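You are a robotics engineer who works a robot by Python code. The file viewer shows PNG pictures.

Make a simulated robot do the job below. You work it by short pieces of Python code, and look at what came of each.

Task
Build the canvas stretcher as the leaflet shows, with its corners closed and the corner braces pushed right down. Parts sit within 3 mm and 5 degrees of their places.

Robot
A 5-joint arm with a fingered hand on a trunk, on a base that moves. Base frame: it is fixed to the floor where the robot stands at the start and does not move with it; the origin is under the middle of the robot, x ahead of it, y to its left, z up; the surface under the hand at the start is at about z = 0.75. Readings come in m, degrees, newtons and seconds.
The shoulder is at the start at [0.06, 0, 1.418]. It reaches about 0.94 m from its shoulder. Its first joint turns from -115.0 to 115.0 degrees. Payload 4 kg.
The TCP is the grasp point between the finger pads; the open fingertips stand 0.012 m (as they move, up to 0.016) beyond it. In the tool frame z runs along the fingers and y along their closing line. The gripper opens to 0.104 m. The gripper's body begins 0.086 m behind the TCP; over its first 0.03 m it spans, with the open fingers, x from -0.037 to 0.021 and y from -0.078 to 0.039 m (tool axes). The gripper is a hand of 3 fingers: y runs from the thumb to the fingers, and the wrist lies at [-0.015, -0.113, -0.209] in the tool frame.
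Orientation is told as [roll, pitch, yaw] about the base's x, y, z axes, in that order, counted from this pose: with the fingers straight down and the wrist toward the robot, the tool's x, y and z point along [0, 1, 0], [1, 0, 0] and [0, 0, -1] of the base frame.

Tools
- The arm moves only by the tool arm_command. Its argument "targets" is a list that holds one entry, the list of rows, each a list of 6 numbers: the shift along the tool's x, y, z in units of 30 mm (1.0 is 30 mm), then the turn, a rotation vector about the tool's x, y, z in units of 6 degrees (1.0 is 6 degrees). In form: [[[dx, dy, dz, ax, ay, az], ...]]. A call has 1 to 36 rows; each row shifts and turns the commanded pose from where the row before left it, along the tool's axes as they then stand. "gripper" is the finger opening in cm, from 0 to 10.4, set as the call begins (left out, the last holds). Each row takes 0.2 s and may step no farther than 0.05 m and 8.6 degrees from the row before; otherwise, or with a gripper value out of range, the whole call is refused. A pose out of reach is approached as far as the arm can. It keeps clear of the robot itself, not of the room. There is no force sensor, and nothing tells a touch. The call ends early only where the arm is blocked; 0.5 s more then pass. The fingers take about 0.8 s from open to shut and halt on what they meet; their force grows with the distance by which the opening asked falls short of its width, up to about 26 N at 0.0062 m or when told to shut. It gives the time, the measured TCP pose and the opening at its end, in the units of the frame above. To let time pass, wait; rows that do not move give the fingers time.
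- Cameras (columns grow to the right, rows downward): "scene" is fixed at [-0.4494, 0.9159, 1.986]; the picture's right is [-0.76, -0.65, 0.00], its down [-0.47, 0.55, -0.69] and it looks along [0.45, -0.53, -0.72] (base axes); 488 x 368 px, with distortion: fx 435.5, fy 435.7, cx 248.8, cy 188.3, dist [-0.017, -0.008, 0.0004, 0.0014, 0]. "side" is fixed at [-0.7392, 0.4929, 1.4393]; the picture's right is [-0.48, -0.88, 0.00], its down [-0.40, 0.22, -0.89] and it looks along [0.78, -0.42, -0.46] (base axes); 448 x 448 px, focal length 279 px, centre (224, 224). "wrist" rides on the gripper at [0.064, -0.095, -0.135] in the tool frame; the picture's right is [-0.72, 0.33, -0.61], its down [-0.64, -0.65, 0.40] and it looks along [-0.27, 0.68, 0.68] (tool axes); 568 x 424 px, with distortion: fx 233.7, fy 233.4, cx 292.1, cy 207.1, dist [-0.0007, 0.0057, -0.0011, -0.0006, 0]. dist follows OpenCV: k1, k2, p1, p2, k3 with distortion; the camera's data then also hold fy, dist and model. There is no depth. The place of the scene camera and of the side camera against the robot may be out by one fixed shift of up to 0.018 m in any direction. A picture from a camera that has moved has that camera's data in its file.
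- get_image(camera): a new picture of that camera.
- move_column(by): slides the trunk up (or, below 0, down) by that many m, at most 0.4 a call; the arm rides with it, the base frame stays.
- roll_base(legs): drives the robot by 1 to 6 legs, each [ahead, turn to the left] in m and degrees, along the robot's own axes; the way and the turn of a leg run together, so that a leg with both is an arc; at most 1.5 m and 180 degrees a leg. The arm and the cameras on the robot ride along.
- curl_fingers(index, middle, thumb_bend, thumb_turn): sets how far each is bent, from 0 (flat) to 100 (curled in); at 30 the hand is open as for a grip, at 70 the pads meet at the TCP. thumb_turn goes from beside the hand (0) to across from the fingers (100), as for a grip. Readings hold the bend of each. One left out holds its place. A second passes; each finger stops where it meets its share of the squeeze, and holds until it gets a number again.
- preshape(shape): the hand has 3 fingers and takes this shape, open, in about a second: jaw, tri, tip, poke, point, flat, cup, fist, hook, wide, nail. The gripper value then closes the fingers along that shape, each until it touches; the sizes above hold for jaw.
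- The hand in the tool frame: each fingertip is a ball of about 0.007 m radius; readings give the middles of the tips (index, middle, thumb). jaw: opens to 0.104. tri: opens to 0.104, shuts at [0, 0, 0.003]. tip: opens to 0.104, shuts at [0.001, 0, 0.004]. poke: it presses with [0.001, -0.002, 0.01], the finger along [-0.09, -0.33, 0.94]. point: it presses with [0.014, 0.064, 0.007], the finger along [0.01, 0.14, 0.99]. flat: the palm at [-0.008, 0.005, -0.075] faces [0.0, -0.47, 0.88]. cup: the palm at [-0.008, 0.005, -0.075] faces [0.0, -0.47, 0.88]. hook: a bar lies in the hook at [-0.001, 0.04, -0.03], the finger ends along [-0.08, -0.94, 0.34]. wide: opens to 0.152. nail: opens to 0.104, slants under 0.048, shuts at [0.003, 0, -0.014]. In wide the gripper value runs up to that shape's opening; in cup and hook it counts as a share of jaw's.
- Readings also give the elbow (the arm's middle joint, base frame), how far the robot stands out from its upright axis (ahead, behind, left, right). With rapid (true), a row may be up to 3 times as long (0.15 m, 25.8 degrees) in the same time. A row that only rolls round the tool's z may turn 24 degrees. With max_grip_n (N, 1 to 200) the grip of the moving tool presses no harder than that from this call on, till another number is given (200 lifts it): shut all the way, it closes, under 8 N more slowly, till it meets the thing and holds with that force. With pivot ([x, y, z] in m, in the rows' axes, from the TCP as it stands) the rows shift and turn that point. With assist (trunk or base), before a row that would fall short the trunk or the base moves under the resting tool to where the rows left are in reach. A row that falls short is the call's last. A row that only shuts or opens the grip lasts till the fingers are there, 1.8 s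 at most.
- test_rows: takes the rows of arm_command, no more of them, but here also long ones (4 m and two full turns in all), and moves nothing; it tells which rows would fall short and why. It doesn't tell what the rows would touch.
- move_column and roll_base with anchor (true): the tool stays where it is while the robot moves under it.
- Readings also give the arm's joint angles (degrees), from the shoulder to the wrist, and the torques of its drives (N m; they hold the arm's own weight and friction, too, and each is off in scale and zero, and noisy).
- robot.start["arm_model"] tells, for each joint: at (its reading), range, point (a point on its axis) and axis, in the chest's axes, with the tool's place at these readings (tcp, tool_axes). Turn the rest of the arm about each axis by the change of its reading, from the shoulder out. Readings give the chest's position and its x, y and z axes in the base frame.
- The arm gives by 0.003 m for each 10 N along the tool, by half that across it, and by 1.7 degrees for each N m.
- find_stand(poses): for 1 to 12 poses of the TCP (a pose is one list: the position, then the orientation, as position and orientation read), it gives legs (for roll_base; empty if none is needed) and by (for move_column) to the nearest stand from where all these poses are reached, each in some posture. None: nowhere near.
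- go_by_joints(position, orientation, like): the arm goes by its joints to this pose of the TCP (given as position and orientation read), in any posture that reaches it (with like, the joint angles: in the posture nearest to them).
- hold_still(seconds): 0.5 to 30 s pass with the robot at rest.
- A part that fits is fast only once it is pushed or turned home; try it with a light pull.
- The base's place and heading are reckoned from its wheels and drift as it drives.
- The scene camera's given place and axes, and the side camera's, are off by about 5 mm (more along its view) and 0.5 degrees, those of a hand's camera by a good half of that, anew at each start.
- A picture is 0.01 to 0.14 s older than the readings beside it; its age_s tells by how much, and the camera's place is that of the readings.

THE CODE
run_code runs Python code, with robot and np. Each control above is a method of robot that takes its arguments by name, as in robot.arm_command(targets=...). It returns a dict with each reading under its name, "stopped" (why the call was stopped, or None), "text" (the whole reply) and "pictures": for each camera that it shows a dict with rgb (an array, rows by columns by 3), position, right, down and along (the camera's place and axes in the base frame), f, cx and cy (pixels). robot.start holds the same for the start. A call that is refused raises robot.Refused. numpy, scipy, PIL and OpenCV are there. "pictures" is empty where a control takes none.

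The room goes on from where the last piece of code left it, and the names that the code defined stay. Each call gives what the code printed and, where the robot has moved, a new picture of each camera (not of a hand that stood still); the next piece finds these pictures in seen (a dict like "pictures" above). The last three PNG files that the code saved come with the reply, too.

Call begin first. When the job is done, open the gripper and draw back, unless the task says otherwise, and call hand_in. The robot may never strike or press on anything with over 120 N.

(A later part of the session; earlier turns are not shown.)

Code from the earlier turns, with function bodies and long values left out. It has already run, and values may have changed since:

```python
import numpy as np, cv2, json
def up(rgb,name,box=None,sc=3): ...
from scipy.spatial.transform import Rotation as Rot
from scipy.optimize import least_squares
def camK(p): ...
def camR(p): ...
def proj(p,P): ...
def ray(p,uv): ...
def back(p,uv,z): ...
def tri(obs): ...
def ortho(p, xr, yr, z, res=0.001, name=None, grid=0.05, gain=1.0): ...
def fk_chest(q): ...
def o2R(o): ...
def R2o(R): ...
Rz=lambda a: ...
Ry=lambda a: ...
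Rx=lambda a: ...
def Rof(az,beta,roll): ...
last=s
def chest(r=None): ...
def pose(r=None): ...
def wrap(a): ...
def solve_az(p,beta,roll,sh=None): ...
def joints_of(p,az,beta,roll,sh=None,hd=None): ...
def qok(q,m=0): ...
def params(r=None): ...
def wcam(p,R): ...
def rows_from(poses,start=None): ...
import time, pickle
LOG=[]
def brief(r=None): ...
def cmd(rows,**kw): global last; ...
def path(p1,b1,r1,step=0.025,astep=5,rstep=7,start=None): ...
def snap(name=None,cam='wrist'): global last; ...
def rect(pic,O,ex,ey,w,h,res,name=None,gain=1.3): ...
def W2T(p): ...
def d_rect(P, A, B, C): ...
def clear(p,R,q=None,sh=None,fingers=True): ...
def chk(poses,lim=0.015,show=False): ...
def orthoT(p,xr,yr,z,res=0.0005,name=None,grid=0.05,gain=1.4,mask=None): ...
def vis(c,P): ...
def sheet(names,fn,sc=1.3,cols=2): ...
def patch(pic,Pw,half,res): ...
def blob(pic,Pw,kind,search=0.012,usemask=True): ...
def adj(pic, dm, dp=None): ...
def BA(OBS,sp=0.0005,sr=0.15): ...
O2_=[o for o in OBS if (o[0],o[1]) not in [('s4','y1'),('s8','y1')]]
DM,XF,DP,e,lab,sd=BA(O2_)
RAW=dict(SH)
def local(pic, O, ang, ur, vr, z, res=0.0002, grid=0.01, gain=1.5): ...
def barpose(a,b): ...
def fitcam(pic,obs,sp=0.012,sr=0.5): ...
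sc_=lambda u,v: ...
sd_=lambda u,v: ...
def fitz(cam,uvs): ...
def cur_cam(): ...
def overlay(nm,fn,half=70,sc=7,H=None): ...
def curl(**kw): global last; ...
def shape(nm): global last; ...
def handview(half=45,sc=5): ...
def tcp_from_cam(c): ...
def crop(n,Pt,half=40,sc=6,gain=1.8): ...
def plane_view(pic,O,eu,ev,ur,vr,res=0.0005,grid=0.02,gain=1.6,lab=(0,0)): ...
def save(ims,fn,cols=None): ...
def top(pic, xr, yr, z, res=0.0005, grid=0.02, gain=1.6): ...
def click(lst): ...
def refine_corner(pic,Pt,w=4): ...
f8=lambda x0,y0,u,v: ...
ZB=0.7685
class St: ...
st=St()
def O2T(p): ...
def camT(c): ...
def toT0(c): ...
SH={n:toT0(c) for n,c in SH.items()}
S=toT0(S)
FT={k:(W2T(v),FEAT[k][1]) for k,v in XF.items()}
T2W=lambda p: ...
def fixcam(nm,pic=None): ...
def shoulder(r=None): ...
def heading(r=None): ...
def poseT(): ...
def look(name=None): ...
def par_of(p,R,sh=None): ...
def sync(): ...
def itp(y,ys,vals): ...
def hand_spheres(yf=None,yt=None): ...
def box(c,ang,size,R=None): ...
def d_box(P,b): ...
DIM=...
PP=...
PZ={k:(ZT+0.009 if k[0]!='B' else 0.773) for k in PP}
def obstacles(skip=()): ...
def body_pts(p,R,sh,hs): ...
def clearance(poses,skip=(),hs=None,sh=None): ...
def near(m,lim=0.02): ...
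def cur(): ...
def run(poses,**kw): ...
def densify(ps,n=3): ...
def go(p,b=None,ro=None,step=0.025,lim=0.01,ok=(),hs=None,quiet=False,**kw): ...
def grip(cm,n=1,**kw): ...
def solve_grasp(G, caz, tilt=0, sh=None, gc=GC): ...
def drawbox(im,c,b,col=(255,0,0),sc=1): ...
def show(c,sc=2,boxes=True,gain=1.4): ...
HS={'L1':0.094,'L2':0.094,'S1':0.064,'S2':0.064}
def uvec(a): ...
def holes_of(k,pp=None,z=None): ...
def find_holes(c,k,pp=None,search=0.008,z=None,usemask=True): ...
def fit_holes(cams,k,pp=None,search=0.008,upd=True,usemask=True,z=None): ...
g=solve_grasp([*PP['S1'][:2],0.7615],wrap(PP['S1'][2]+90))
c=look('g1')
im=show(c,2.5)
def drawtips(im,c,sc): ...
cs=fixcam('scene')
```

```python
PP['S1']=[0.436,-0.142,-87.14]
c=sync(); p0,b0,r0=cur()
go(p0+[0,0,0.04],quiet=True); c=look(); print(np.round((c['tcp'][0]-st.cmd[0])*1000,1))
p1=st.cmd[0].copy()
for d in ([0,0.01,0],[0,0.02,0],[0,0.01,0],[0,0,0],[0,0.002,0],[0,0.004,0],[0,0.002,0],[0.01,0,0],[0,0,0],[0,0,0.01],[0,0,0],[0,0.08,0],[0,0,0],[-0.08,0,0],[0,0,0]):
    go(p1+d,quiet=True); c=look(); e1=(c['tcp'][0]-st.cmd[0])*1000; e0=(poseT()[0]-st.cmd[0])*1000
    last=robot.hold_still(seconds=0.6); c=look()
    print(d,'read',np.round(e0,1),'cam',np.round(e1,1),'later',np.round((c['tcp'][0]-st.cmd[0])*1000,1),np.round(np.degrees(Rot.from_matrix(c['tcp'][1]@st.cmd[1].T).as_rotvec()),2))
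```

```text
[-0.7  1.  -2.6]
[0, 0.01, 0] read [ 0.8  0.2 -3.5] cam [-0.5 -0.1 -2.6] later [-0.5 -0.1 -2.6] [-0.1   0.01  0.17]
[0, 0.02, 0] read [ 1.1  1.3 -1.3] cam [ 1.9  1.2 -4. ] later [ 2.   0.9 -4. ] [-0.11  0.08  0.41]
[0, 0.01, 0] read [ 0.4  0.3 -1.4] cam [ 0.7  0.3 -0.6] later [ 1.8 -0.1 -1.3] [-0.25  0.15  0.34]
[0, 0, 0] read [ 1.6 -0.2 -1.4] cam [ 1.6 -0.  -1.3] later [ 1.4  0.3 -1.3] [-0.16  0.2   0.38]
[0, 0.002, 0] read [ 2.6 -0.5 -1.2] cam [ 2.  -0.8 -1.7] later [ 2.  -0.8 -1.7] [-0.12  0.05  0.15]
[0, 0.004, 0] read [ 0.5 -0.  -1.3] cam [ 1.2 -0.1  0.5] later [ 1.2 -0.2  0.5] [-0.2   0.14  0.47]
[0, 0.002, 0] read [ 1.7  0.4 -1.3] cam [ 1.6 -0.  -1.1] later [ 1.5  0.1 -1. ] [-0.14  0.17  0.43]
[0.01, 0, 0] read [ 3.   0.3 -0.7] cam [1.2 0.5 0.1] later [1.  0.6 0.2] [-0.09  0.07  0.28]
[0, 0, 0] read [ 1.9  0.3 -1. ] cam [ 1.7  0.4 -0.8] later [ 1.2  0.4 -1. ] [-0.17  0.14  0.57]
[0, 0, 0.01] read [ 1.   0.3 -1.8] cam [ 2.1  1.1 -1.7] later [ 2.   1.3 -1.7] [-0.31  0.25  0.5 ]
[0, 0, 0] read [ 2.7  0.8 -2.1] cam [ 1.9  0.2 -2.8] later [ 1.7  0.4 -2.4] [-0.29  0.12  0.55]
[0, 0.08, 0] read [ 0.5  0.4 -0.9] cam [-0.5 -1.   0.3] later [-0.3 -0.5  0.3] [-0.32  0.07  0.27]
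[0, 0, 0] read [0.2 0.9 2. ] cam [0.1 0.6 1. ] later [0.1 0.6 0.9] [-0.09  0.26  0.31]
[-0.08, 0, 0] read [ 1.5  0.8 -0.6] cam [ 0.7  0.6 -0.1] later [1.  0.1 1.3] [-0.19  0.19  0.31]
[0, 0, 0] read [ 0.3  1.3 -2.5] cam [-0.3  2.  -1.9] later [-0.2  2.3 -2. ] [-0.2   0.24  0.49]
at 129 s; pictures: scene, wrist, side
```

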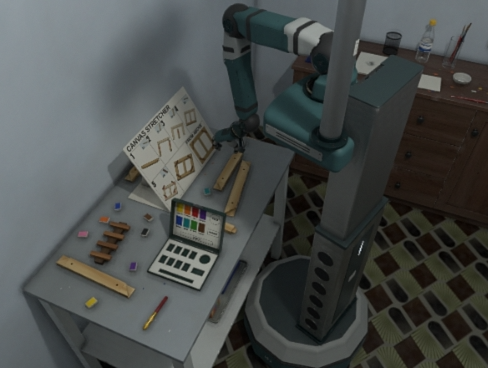

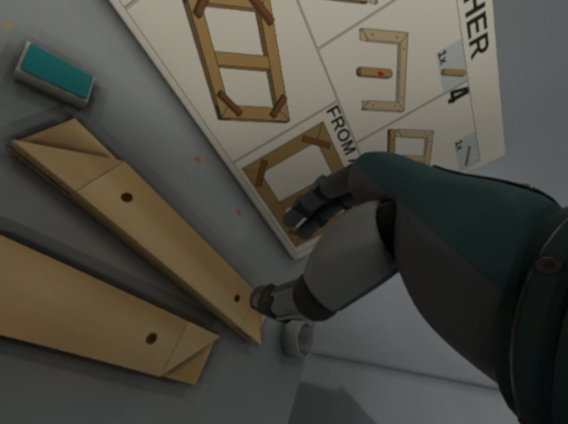

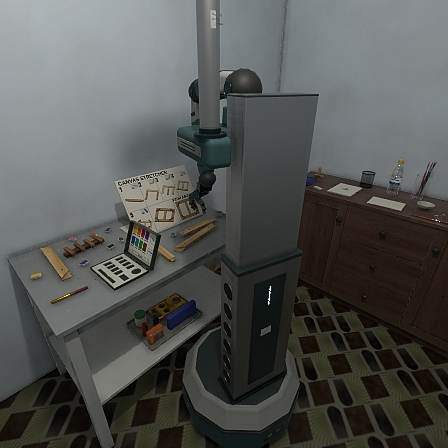

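```python
LO=np.array([0.6923,0.1511,1.0167]); LX=np.array([0.6894,-0.268,1.0156])-LO; LX[2]=0; LX/=np.linalg.norm(LX)
_n=np.array([LX[1],-LX[0],0]); LY=_n*np.sin(np.radians(30))+np.array([0,0,-np.cos(np.radians(30))]); print(LX,LY,LO+0.302*LY)
LN=np.cross(LX,LY)
def gray(c): 
    if 'g' not in c: c['g']=c['rgb'].astype(np.float32)@np.array([0.3,0.4,0.3],np.float32)
    return c['g']
def lpatch(c,P,half,res=0.0005):
    a=np.arange(-round(half/res),round(half/res)+1)*res; A,B=np.meshgrid(a,a)
    uv=proj(c,P+A.ravel()[:,None]*LX+B.ravel()[:,None]*LY).astype(np.float32)
    return cv2.remap(gray(c),uv[:,0].reshape(A.shape),uv[:,1].reshape(A.shape),cv2.INTER_CUBIC)
def lvis(c,P,half):
    if abs((c['position']-P)@LN)/np.linalg.norm(c['position']-P)<0.3 or (c['position']-P)@LN*(np.array([0,0,1.2])-P)@LN<0: return False
    return vis(c,[P+a*half*LX+b*half*LY for a in(-1,0,1) for b in(-1,0,1)]).min()>2
def lmatch(c,P,T,search,res=0.0005):
    h=(T.shape[0]//2)*res
    if not lvis(c,P,h): return None
    I=lpatch(c,P,h+search,res); r=cv2.matchTemplate(I,T,cv2.TM_CCOEFF_NORMED); i,j=np.unravel_index(r.argmax(),r.shape)
    if r[i,j]<0.85 or i in(0,r.shape[0]-1) or j in(0,r.shape[1]-1): return None
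    n=r[i-1:i+2,j-1:j+2]; gx=(n[1,2]-n[1,0])/2; gy=(n[2,1]-n[0,1])/2
    H=np.array([[n[1,2]+n[1,0]-2*n[1,1],(n[2,2]+n[0,0]-n[0,2]-n[2,0])/4],[0,n[2,1]+n[0,1]-2*n[1,1]]]); H[1,0]=H[0,1]
    d=-np.linalg.solve(H,[gx,gy])
    if np.abs(d).max()>1.5: return None
    m=r.shape[0]//2; return proj(c,[P+(j+d[0]-m)*res*LX+(i+d[1]-m)*res*LY])[0]
names=['l1','l2','l3','s1','s2','s11','s12','s13','s14','s15','s0']
LF={}
for n in('l2','s14','s15','l1','l3','s12'):
    cc=SH[n]; a=np.arange(0,0.42,0.0005); b=np.arange(0,0.3,0.0005); A,B=np.meshgrid(a,b)
    uv=proj(cc,LO+A.ravel()[:,None]*LX+B.ravel()[:,None]*LY).astype(np.float32)
    I=cv2.remap(gray(cc),uv[:,0].reshape(A.shape),uv[:,1].reshape(A.shape),cv2.INTER_CUBIC)
    for x,y in cv2.goodFeaturesToTrack(cv2.GaussianBlur(I,(0,0),2),200,0.004,40,blockSize=15)[:,0]:
        P=LO+x*0.0005*LX+y*0.0005*LY
        if not(0.015<x*0.0005<0.405 and 0.015<y*0.0005<0.288) or not lvis(cc,P,0.014): continue
        if any(np.linalg.norm(P-v[0])<0.028 for v in LF.values()): continue
        T=lpatch(cc,P,0.011)
        if T.std()>6: LF['lf%d'%len(LF)]=(P,T)
print(len(LF))
OB2=[(n,k,uv) for n,k,uv in O2_]
for n in names:
    cnt=0
    for k,(P,T) in LF.items():
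        uv=lmatch(SH[n],P,T,0.005)
        if uv is not None: OB2.append((n,k,uv)); cnt+=1
    print(n,cnt,end='; ')
from collections import Counter
ct=Counter(o[1] for o in OB2); OB2=[o for o in OB2 if ct[o[1]]>=3]
from scipy.sparse import lil_matrix
def BA2(OBS):
    names=sorted({o[0] for o in OBS}); keys=sorted({o[1] for o in OBS})
    X0=np.array([FT[k][0] if k in FT else LF[k][0] for k in keys]); base={n:toT0(RAW[n]) for n in names}
    for n in names: base[n]['rd']={'position':W2T(RAW[n]['rd']['position'])}
    by={n:[(keys.index(k),uv) for m,k,uv in OBS if m==n] for n in names}
    def un(x): return x[:6],x[6:6+3*len(keys)].reshape(-1,3)+X0,x[6+3*len(keys):].reshape(-1,6)
    def f(x,raw=False):
        dm,X,dp=un(x); r=[]
        for i,n in enumerate(names):
            c=adj(base[n],dm,dp[i]); idx=[a for a,_ in by[n]]
            e=proj(c,X[idx])-np.array([b for _,b in by[n]])
            wgt=np.array([0.3 if keys[a] in FT and FT[keys[a]][1]=='pan' else 0.12 for a in idx])
            r.append(e.ravel() if raw else (e/wgt[:,None]).ravel())
        if raw: return np.concatenate(r)
        r.append((dp[:,:3]/0.0007).ravel()); r.append((dp[:,3:]/np.radians(0.09)).ravel()); r.append(dm[:3]/0.005); r.append(dm[3:]/np.radians(0.6))
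        return np.concatenate(r)
    x=np.zeros(6+3*len(keys)+6*len(names)); x[:6]=DM
    sol=least_squares(f,x,loss='soft_l1',f_scale=2,x_scale=0.001,max_nfev=15)
    dm,X,dp=un(sol.x); e=f(sol.x,True).reshape(-1,2); cov=np.linalg.inv(sol.jac.T@sol.jac)
    return dm,dict(zip(keys,X)),{n:adj(base[n],dm,dp[i]) for i,n in enumerate(names)},dp,e,np.sqrt(np.diag(cov))
t0=time.time(); DM2,X2,C2,dp2,e2,sd2=BA2(OB2); print(time.time()-t0)
print('mount',DM2[:3]*1000,np.degrees(DM2[3:]),'sd',sd2[:3]*1000,np.degrees(sd2[3:6]),'rms',np.sqrt((e2**2).mean()),np.abs(e2).max(),'pose sd',dp2[:,:3].std(0)*1000,np.degrees(dp2[:,3:].std(0)))
for k in FT:
    if k in X2: print(k,X2[k],np.round((X2[k]-FT[k][0])*1000,1))
Q=np.array([X2[k] for k in X2 if k in LF]); dd=(Q-LO)@LN; A=np.c_[np.ones(len(Q)),(Q-LO)@LX,(Q-LO)@LY]; co=np.linalg.lstsq(A,dd,rcond=None)[0]; print(len(Q),co,(dd-A@co).std())
```

```text
[-0.0069 -1.      0.    ] [-0.5     0.0035 -0.866 ] [0.5413 0.1521 0.7552]
54
l1 36; l2 38; l3 30; s1 14; s2 28; s11 28; s12 10; s13 14; s14 20; s15 25; s0 11; 12.528009176254272
mount [0.4855 0.3531 0.5541] [0.1894 0.2066 0.3123] sd [0.3725 0.2882 0.4648] [0.0363 0.0371 0.0431] rms 0.36227475939574144 6.30088590172889 pose sd [0.5513 0.4648 0.812 ] [0.0468 0.0613 0.0355]
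L1a [0.7223 0.4903 0.7694] [ 0.1  0.1 -0.1]
L1b [0.5348 0.4972 0.7689] [0.1 0.1 0.1]
L2a [0.3419 0.0264 0.7682] [-0.1  0.1  0.4]
L2b [ 0.3767 -0.1586  0.7684] [-0.2 -0.   0.1]
S1a [ 0.4523 -0.0998  0.7687] [-0.1  0.1  0.3]
S1b [ 0.4586 -0.2276  0.7685] [-0.1 -0.2  0. ]
S2a [0.7813 0.0184 0.769 ] [-0.1  0.1  0.6]
b1 [0.4586 0.4669 0.7512] [0.  0.1 0.1]
b2 [0.4045 0.4244 0.7507] [0.1 0.  0.4]
b3 [0.7089 0.3664 0.7516] [ 0.1  0.  -0.1]
blue [0.7362 0.2083 0.7644] [-0.  -0.1  0.3]
brown [0.6014 0.2083 0.7635] [-0.1 -0.   0.5]
o1 [ 0.5171 -0.0864  0.7511] [-0.   0.   0.4]
o2 [ 0.5185 -0.1581  0.751 ] [-0.  -0.1  0.3]
orng [0.7438 0.2826 0.7641] [ 0.1 -0.1 -0.1]
pink [0.7736 0.3686 0.7642] [ 0.1  0.  -0.1]
purple [0.5315 0.4131 0.764 ] [0.  0.  0.1]
red [0.4633 0.2019 0.7641] [0.  0.3 0.6]
teal [0.4611 0.0051 0.7637] [0.  0.1 0.3]
w1 [0.7051 0.5741 0.7516] [0.1 0.  0.2]
w2 [0.6828 0.5576 0.7518] [0.  0.  0.2]
w3 [0.3072 0.5593 0.751 ] [0.  0.1 0.1]
y1 [0.3861 0.1096 0.7513] [-0.1  0.2  0.5]
y2 [0.4647 0.0381 0.7511] [0.1 0.1 0.4]
yel [0.5772 0.5793 0.7638] [ 0.1 -0.1  0.4]
45 [-0.001   0.0075 -0.0016] 0.0007861765984630439
at 129 s; pictures: none, as the robot has not moved
```

```python
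DM=DM2
for k in X2:
    if k in FT: FT[k]=(X2[k],FT[k][1])
LF={k:(X2[k],LF[k][1]) for k in LF if k in X2 and abs((X2[k]-LO)@LN-co@[1,(X2[k]-LO)@LX,(X2[k]-LO)@LY])<0.0015}
STAT=[k for k in FT if FT[k][1]!='hole']
CPs=[];CRs=[]
for n,pic in RAW.items():
    p_,R_=pose(pic['rd']); c=adj(pic,DM); CPs.append(R_.T@(c['position']-p_)); CRs.append(camR(c)@R_)
CP=np.mean(CPs,0); U,_,V=np.linalg.svd(np.mean(CRs,0)); CR=U@V; print(CP,len(LF))
def shift(c,x):
    q=dict(c); tcp=c['tcp'][0]; Rr=Rot.from_rotvec(x[3:]).as_matrix()
    q['position']=tcp+Rr@(c['position']-tcp)+x[:3]; q['right'],q['down'],q['along']=camR(c)@Rr.T; q['tcp']=(tcp+x[:3],Rr@c['tcp'][1]); return q
def occluded(c,P):
    ts=np.linspace(0.03,0.97,70); L=P+np.array([0,0,0.001])+(c['position']-P)*ts[:,None]**1.5
    for k,b in obstacles(('table','wall')).items():
        if k in FT and np.linalg.norm(FT[k][0]-P)<1e-6: continue
        if d_box(L,b).min()<(0.004 if k!='leaf' else 0.008): return True
    if st.held:
        k,hp,hR=st.held; p,R=c['tcp']
        if d_box(L,(p+R@hp,R@hR,np.array(DIM[k])/2)).min()<0.005: return True
    return False
def feats(c,search,extra={}):
    obs=[]
    for k,(P,kind) in {**{k:FT[k] for k in STAT},**extra}.items():
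        if vis(c,[P])[0]<6 or (kind!='hole' and occluded(c,P)): continue
        try: b=blob(c,P,kind,search)
        except Exception: b=None
        if b is not None: obs.append((k,P,b[0],0.4 if kind=='pan' else 0.15))
    for k,(P,T) in LF.items():
        uv=lmatch(c,P,T,search)
        if uv is not None: obs.append((k,P,uv,0.15))
    return obs
def refine(c,search=0.005,sp=(0.001,0.001,0.0008),sr=(0.08,0.08,0.12),extra={}):
    obs=feats(c,search,extra)
    if len(obs)<2: q=dict(c); q['n']=0; q['dx']=np.zeros(6); q['rms']=0; return q
    X=np.array([o[1] for o in obs]);U=np.array([o[2] for o in obs]);W=np.array([o[3] for o in obs])[:,None]
    f=lambda x:np.r_[((proj(shift(c,x),X)-U)/W).ravel(),x[:3]/sp,x[3:]/np.radians(sr)]
    sol=least_squares(f,np.zeros(6),loss='soft_l1',f_scale=2,x_scale=0.001)
    sol=least_squares(f,sol.x,loss='cauchy',f_scale=2.5,x_scale=0.001)
    q=shift(c,sol.x); e=np.linalg.norm(proj(q,X)-U,axis=1); q['n']=int((e<0.8).sum()); q['dx']=sol.x; q['rms']=float(np.median(e)); q['keys']=[o[0] for o,ee in zip(obs,e) if ee<0.8]; return q
def see(name=None,**kw):
    c=refine(look(),**kw)
    if name: SH[name]=c
    return c
for d in ([0,0,0],[0,0.01,0],[0,0.02,0],[0,0.01,0],[0,0,0],[0,0.002,0],[0,0.004,0],[0,0.002,0],[0.01,0,0],[0,0,0],[0,0,0.01],[0,0,0],[0,0.08,0],[0,0,0],[-0.08,0,0],[0,0,0]):
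    go(p1+d,quiet=True); c0=look(); c=refine(c0); e1=(c0['tcp'][0]-st.cmd[0])*1000; e0=(poseT()[0]-st.cmd[0])*1000
    print(d,'read',np.round(e0,1),'cam',np.round(e1,1),'vis',np.round((c['tcp'][0]-st.cmd[0])*1000,1),np.round(np.degrees(Rot.from_matrix(c['tcp'][1]@st.cmd[1].T).as_rotvec()),2),c['n'],round(c['rms'],2))
```

```text
[ 0.0632 -0.0952 -0.1351] 44
[0, 0, 0] read [ 0.4  1.7 -2.7] cam [-0.2  2.3 -2.1] vis [ 0.3  1.1 -2.7] [-0.12  0.2   0.36] 22 0.08
[0, 0.01, 0] read [ 2.3  1.9 -0.8] cam [ 2.6  1.3 -0.7] vis [ 2.3  0.9 -1.4] [-0.12  0.2   0.41] 21 0.08
[0, 0.02, 0] read [ 2.7  1.3 -1.8] cam [ 2.3  0.3 -1. ] vis [ 2.6  0.5 -1.7] [-0.13  0.18  0.36] 24 0.07
[0, 0.01, 0] read [ 2.4  0.5 -2.1] cam [ 1.8  1.5 -1.2] vis [ 2.4  0.4 -1.9] [-0.07  0.22  0.38] 20 0.07
[0, 0, 0] read [ 0.9 -0.4 -1.3] cam [ 1.6  1.6 -0.9] vis [ 1.4  0.4 -1.5] [-0.07  0.26  0.36] 21 0.09
[0, 0.002, 0] read [ 2.4  1.7 -1.6] cam [ 0.8  1.4 -1.9] vis [ 1.6  0.9 -1.6] [-0.01  0.21  0.23] 22 0.08
[0, 0.004, 0] read [ 1.6  2.9 -0.3] cam [ 1.   1.9 -0.5] vis [ 1.8  1.4 -0.8] [-0.08  0.23  0.44] 21 0.07
[0, 0.002, 0] read [ 1.6  1.3 -1.9] cam [ 1.6  1.4 -2.1] vis [ 1.8  1.  -1.9] [0.01 0.2  0.25] 22 0.07
[0.01, 0, 0] read [ 2.9  2.1 -0.3] cam [ 1.4  1.2 -0.2] vis [ 3.   1.4 -1.1] [-0.04  0.28  0.57] 20 0.08
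[0, 0, 0] read [2.4 0.8 0.2] cam [ 3.2  0.2 -0. ] vis [ 2.5  1.4 -0.8] [-0.05  0.28  0.46] 23 0.07
[0, 0, 0.01] read [ 1.6  0.7 -0.6] cam [1.9 0.4 0.3] vis [ 1.2  0.9 -0.3] [-0.09  0.31  0.46] 23 0.07
[0, 0, 0] read [2.2 1.4 0.8] cam [2.  2.  0.6] vis [1.9 1.  0.1] [-0.1   0.3   0.43] 23 0.08
[0, 0.08, 0] read [ 0.6 -0.4 -1.2] cam [ 0.3  0.3 -1.9] vis [ 0.8 -0.9 -1.6] [-0.18  0.21  0.29] 23 0.07
[0, 0, 0] read [ 2.6  0.8 -3.1] cam [ 1.8  1.4 -2.4] vis [ 2.   1.1 -2.8] [-0.32  0.09  0.53] 21 0.08
[-0.08, 0, 0] read [-0.8  2.5 -1.1] cam [ 0.1  1.5 -1.4] vis [ 0.1  2.8 -1.9] [0.02 0.12 0.35] 25 0.05
[0, 0, 0] read [ 0.2 -0.  -0.5] cam [-1.  -0.2 -2. ] vis [ 0.1  0.5 -1.5] [0.08 0.19 0.07] 23 0.09
at 141 s; pictures: scene, wrist, side
```

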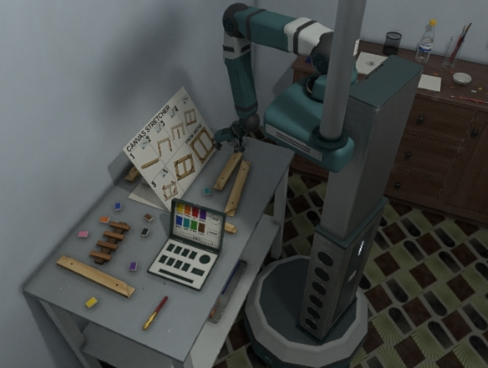

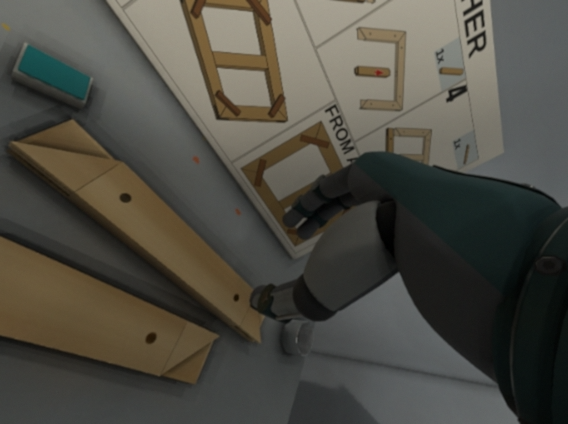

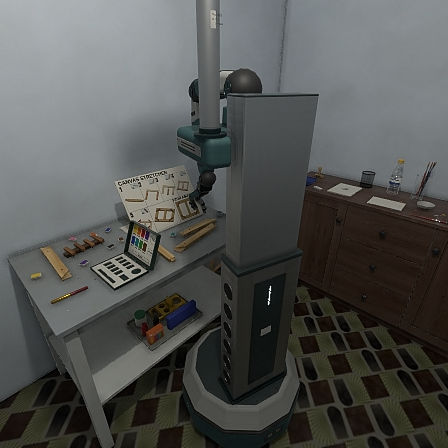

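```python
def sync(**kw):
    c=see(**kw); d=(c['tcp'][0]-st.cmd[0])*1000; st.cmd=c['tcp']; c['err']=d; return c
def goto(g,dz=0,dxy=(0,0),**kw): return go(g['p']+[dxy[0],dxy[1],dz],g['b'],g['ro'],**kw)
def view(c,fn='a.png',sc=2.5,boxes=True):
    im=show(c,sc,boxes); drawtips(im,c,sc); save([im],fn)
def tipsT(c):
    p,R=c['tcp']; return p+np.array(last['fingertips'])@R.T
def drawbox(im,c,b,col=(255,0,0),sc=1):
    cc,R,h=b; V=np.array([[x,y,z] for x in(-1,1) for y in(-1,1) for z in(-1,1)])*h@R.T+cc
    for i in range(8):
        for j in(1,2,4):
            if i&j==0:
                uv=(proj(c,V[i]+np.linspace(0,1,12)[:,None]*(V[i|j]-V[i]))+0.5)*sc
                for a,b_ in zip(uv[:-1],uv[1:]):
                    if min(a.min(),b_.min())>-500: cv2.line(im,tuple(a.astype(int).tolist()),tuple(b_.astype(int).tolist()),col,1)
def show(c,sc=2,boxes=True,gain=1.5):
    im=cv2.resize(np.clip(c['rgb']*float(gain),0,255).astype(np.uint8),None,fx=sc,fy=sc,interpolation=cv2.INTER_CUBIC)
    if boxes:
        for k,b in obstacles(('wall','table','gus85','gusb85','gus-167','gusb-167','plate','eraser','green')).items(): drawbox(im,c,b,(255,0,0),sc)
    return im
c=sync(); fit_holes(c,'S1',usemask=False); fit_holes(c,'L2',upd=False)
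g=solve_grasp([*PP['S1'][:2],0.7615],wrap(PP['S1'][2]+90)); print(g['psi'],g['lean'])
grip(4.8); goto(g,0.03,lim=0.003); c=sync(); print(c['err'],c['n']); print(find_holes(c,'S1'),holes_of('S1'))
goto(g,0.0,step=0.008,lim=0.0005); c=sync(); print(c['err'],c['n'],tipsT(c)); print(find_holes(c,'S1'),holes_of('S1')); view(c)
```

```text
S1 [  0.4353  -0.1409 -87.4878] spacing err mm -0.1 moved [-0.7  1.1] -0.35
L2 holes seen [[array([ 0.3766, -0.1587,  0.7685])], []]
20.052878616043785 -15.96244963566002
at [ 0.4353 -0.1389  0.7947] b 140.2 ro -25.4 err mm [ 0.4  3.1 -0.3] deg [-0.1 -0.   0.4] w 0.048 {}
[0.2334 1.7686 0.1967] 21
[array([ 0.4326, -0.077 ,  0.7685]), None] [array([ 0.4325, -0.077 ,  0.7685]), array([ 0.4381, -0.2048,  0.7685])]
at [ 0.4353 -0.1389  0.7647] b 140.2 ro -25.4 err mm [ 1.9 -2.3  0. ] deg [-0.  -0.1 -0.1] w 0.048 {'table': (0.0019, 'itip'), 'L2': (0.0036, 'tip_j'), 'S1': (0.0057, 'ttip')}
[ 1.8769 -1.907  -0.2028] 16 [[ 0.4683 -0.1353  0.7596]
 [ 0.4691 -0.1509  0.7639]
 [ 0.4046 -0.1426  0.7619]]
[array([ 0.4327, -0.0769,  0.7685]), None] [array([ 0.4325, -0.077 ,  0.7685]), array([ 0.4381, -0.2048,  0.7685])]
at 145 s; pictures: scene, wrist, side, a.png
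```

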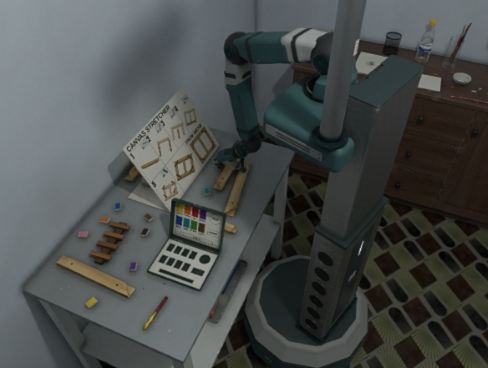

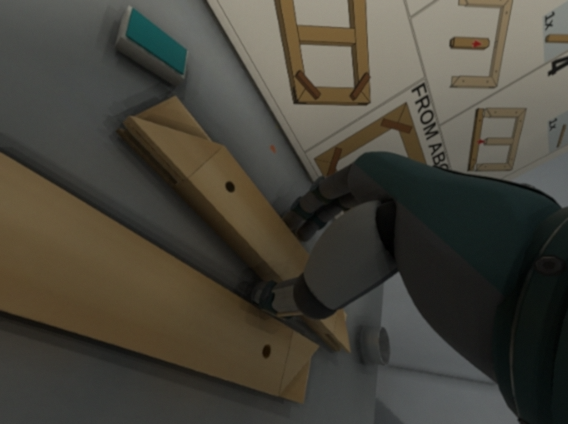

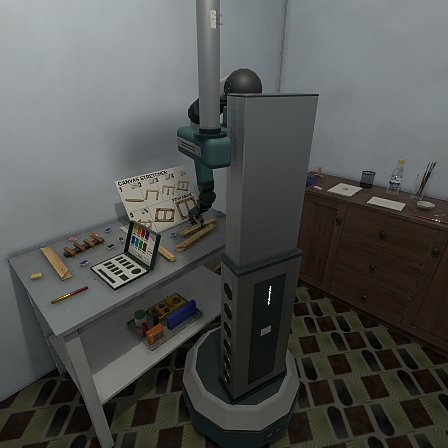

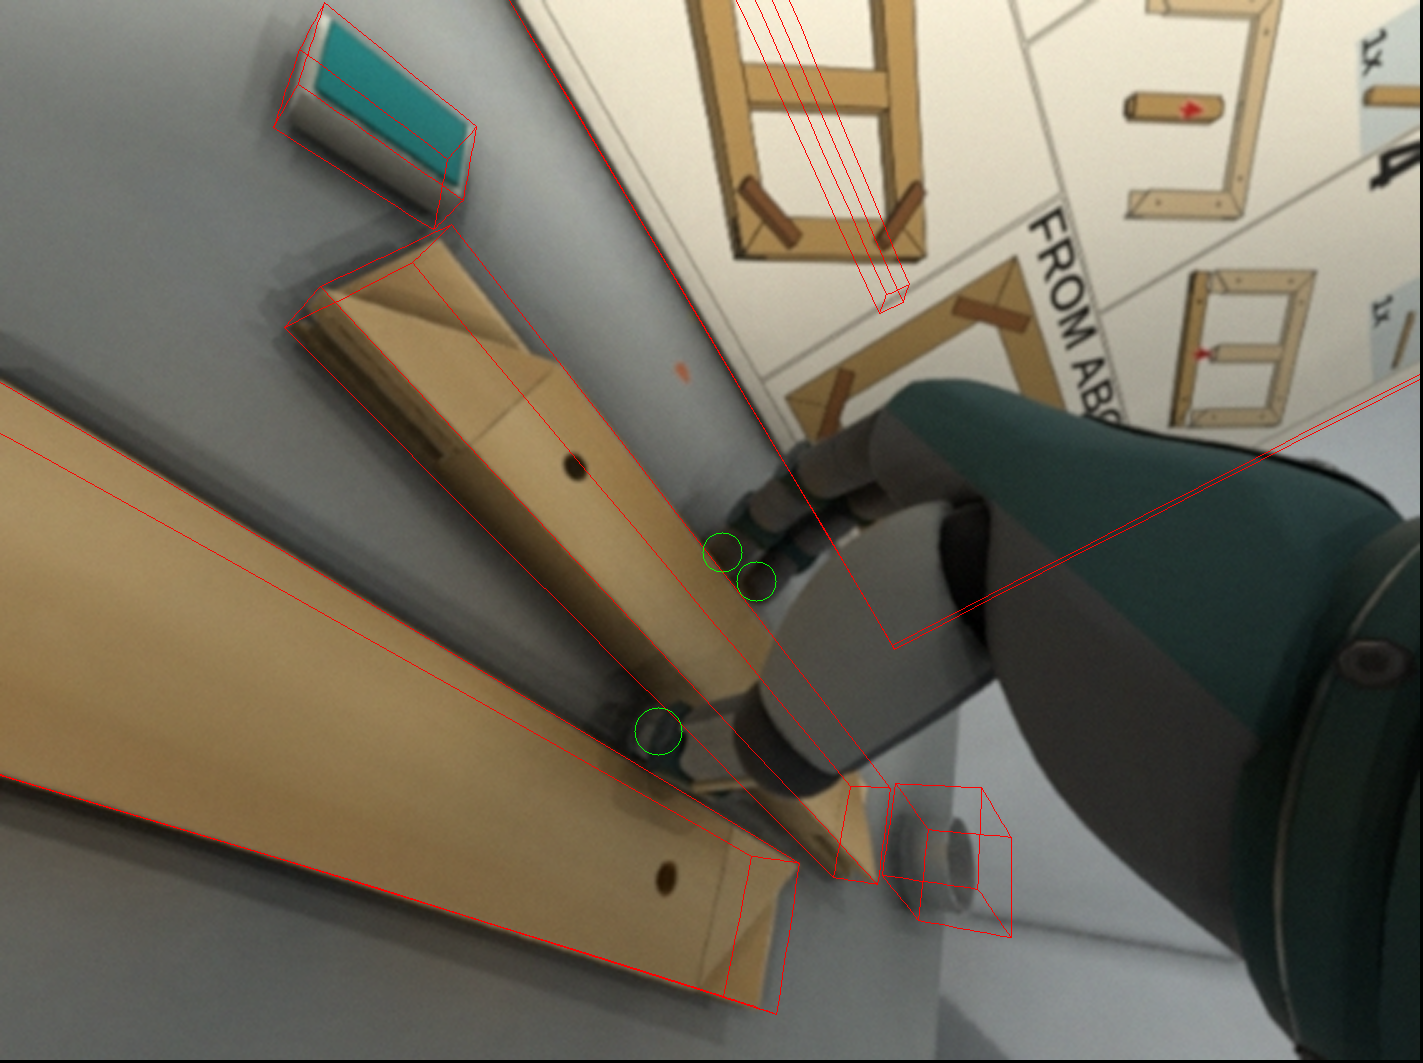

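```python
def attach(k,c,pp=None,z=None):
    p,R=c['tcp']; pp=pp or PP[k]; ctr=np.array([pp[0],pp[1],PZ[k] if z is None else z])
    st.held=(k,R.T@(ctr-p),R.T@Rz(pp[2]))
def held_pose(pR):
    k,hp,hR=st.held; p,R=pR; M=R@hR
    return p+R@hp,np.degrees(np.arctan2(M[1,0],M[0,0])),np.degrees([np.arcsin(M[2,0]),np.arcsin(M[2,1])])
goto(g,0.0,step=0.008,lim=0.0005)
r=grip(2.0,max_grip_n=14); print(r['gripper_width'],r['fingertips'])
c=sync(); print(c['err'],tipsT(c)); print(find_holes(c,'S1'),holes_of('S1')); SH['h0']=c
h=find_holes(c,'S1')[0]; PP['S1'][0]+=h[0]-holes_of('S1')[0][0]; attach('S1',c)
go(st.cmd[0]+[0,0,0.045],step=0.008,lim=-0.002); c=sync(); SH['h1']=c; print(c['err'],last['gripper_width'],held_pose(c['tcp']))
save([show(SH['h0'],1.4,False),show(c,1.4,False),cv2.resize(cv2.absdiff(SH['h0']['rgb'],c['rgb'])*4,None,fx=1.4,fy=1.4)],'a.png',2)
```

```text
at [ 0.4353 -0.1389  0.7647] b 140.2 ro -25.4 err mm [-0.6  0.1  0.4] deg [ 0.1 -0.1 -0. ] w 0.048 {'table': (0.0017, 'itip'), 'L2': (0.0036, 'tip_j'), 'S1': (0.0046, 'ttip')}
0.0332 [[0.0063, 0.0227, 0.0032], [-0.011, 0.0246, 0.0029], [0.0001, -0.0234, 0.0029]]
[-0.0653  0.3294 -0.0901] [[ 0.4577 -0.1325  0.7598]
 [ 0.4602 -0.1489  0.7649]
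 [ 0.4118 -0.1403  0.7618]]
[array([ 0.4331, -0.077 ,  0.7685]), None] [array([ 0.4325, -0.077 ,  0.7685]), array([ 0.4381, -0.2048,  0.7685])]
at [ 0.4352 -0.1386  0.8096] b 140.1 ro -25.3 err mm [-3.8  1.4  0.4] deg [-0.  -0.   0.1] w 0.0315 {'table*': (0.0024, 'held'), 'table': (0.0043, 'itip'), 'L2': (0.0075, 'tip_j')}
[-2.6158  0.8098  0.8315] 0.0315 (array([ 0.4333, -0.1401,  0.8053]), np.float64(-87.4311910616419), array([-0.0514,  0.0226]))
at 148 s; pictures: scene, wrist, side, a.png
```

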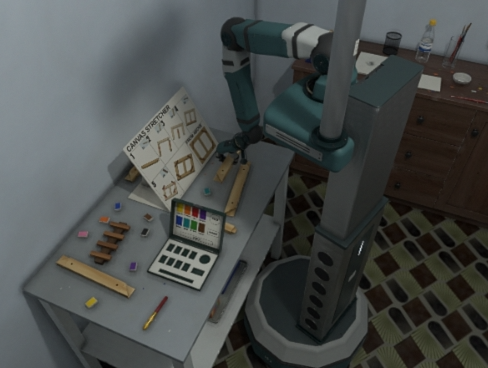

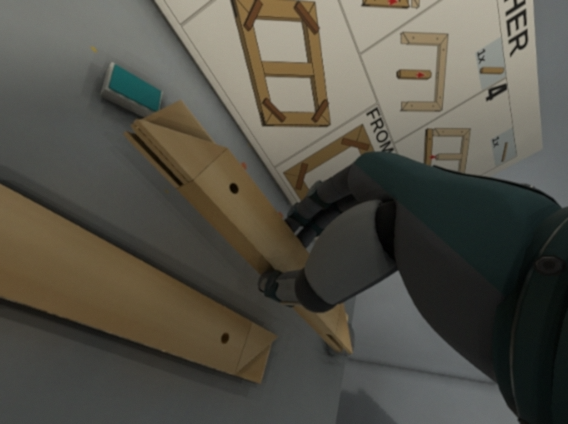

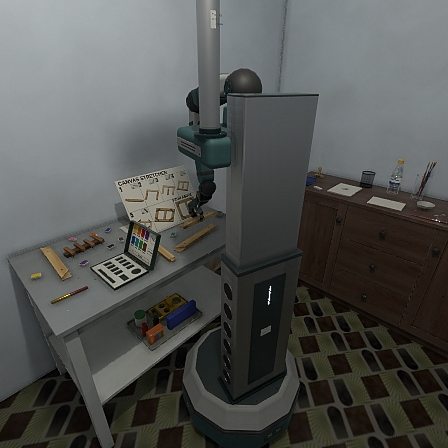

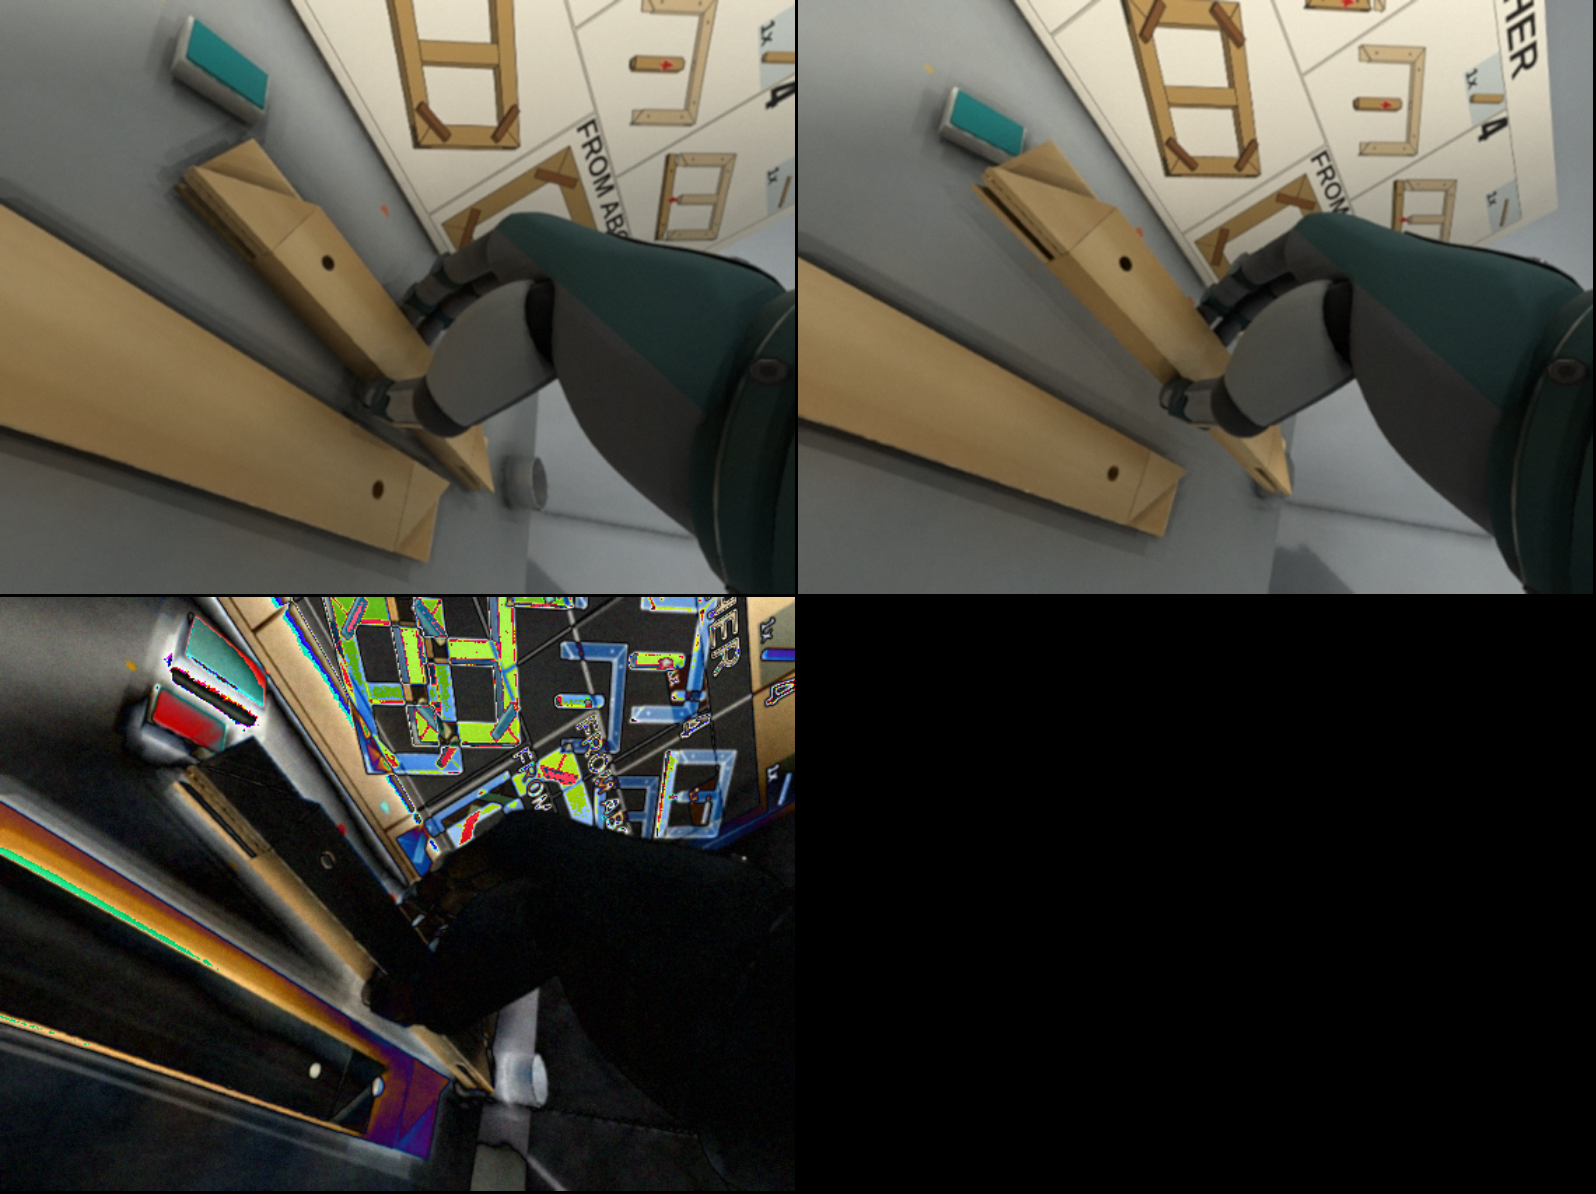

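```python
ctr,an,_=held_pose(c['tcp']); u=uvec(an); nrm=uvec(an+90)
im=plane_view(c,ctr-0.018*nrm-[0,0,0.009],u,(0,0,1),(-0.13,-0.06),(-0.004,0.024),0.00005,0.002,2.2)
im2=plane_view(c,ctr-0.018*nrm-[0,0,0.009],u,(0,0,1),(-0.13,-0.06),(-0.004,0.024),0.00005,None,2.2)
save([im,im2],'b.png',1)
def put_down(xy,dz=0.0003,open_cm=4.6,up_=0.04,lim=0.0,ok=('table*',)):
    k=st.held[0]; _,b,ro=cur(); p=st.cmd[0].copy()
    for _ in range(5):
        R=Rof(solve_az(p,b,ro),b,ro); p=np.array([xy[0],xy[1],PZ[k]+dz])-R@st.held[1]
    go(p+[0,0,0.012],step=0.012,lim=lim,ok=ok); c=sync(); print('over',np.round(c['err'],1),c['n'],held_pose(c['tcp']))
    go(p,step=0.004,lim=lim,ok=ok); c=sync(); ctr,an,tl=held_pose(c['tcp']); print('down',np.round(c['err'],1),ctr,an,tl)
    PP[k]=[ctr[0],ctr[1],an]; st.held=None
    grip(open_cm); go(st.cmd[0]+[0,0,up_],step=0.01,lim=-0.002)
go([0.272,-0.118,0.81],step=0.02,lim=0.005)
put_down((0.272,-0.12))
go([0.36,-0.10,0.88],160,-10,lim=0.005); c=sync(); fit_holes(c,'S1',usemask=False); fit_holes(c,'L2',usemask=False); view(c)
```

```text
at [ 0.272 -0.118  0.81 ] b 140.1 ro -25.3 err mm [0.  1.7 1.7] deg [0.1 0.2 0.6] w 0.0315 {}
at [ 0.2716 -0.1177  0.7769] b 140.1 ro -25.3 err mm [ 1.  -0.3  0.2] deg [0.  0.3 0.4] w 0.0315 {}
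over [ 0.6 -0.6 -0.6] 24 (array([ 0.2726, -0.1206,  0.7712]), np.float64(-94.20155453628689), array([ 0.0443, -0.2834]))
at [ 0.2716 -0.1177  0.7649] b 140.4 ro -25.9 err mm [0.7 0.5 0.8] deg [ 0.2 -0.1 -0.1] w 0.0315 {'table*': (-0.0002, 'held'), 'table': (0.002, 'itip')}
down [ 1.3 -0.4 -0. ] [ 0.2733 -0.1204  0.7598] -94.27232353045791 [ 0.0448 -0.209 ]
at [ 0.2729 -0.118   0.8049] b 140.3 ro -25.6 err mm [ 0.4 -0.7  0.8] deg [ 0.1 -0.1  0.2] w 0.0454 {'S1': (0.0038, 'mtip'), 'table': (0.0046, 'itip')}
at [ 0.36 -0.1   0.88] b 160.0 ro -10.0 err mm [-1.5  0.9  1.3] deg [ 0.  -0.1  0.1] w 0.0454 {}
S1 [  0.2721  -0.1198 -95.1069] spacing err mm 1.2 moved [-1.2  0.6] -0.83
L2 [  0.3593  -0.0668 100.7163] spacing err mm -0.9 moved [-0.2 -0.7] 0.02
at 156 s; pictures: scene, wrist, side, b.png, a.png
```

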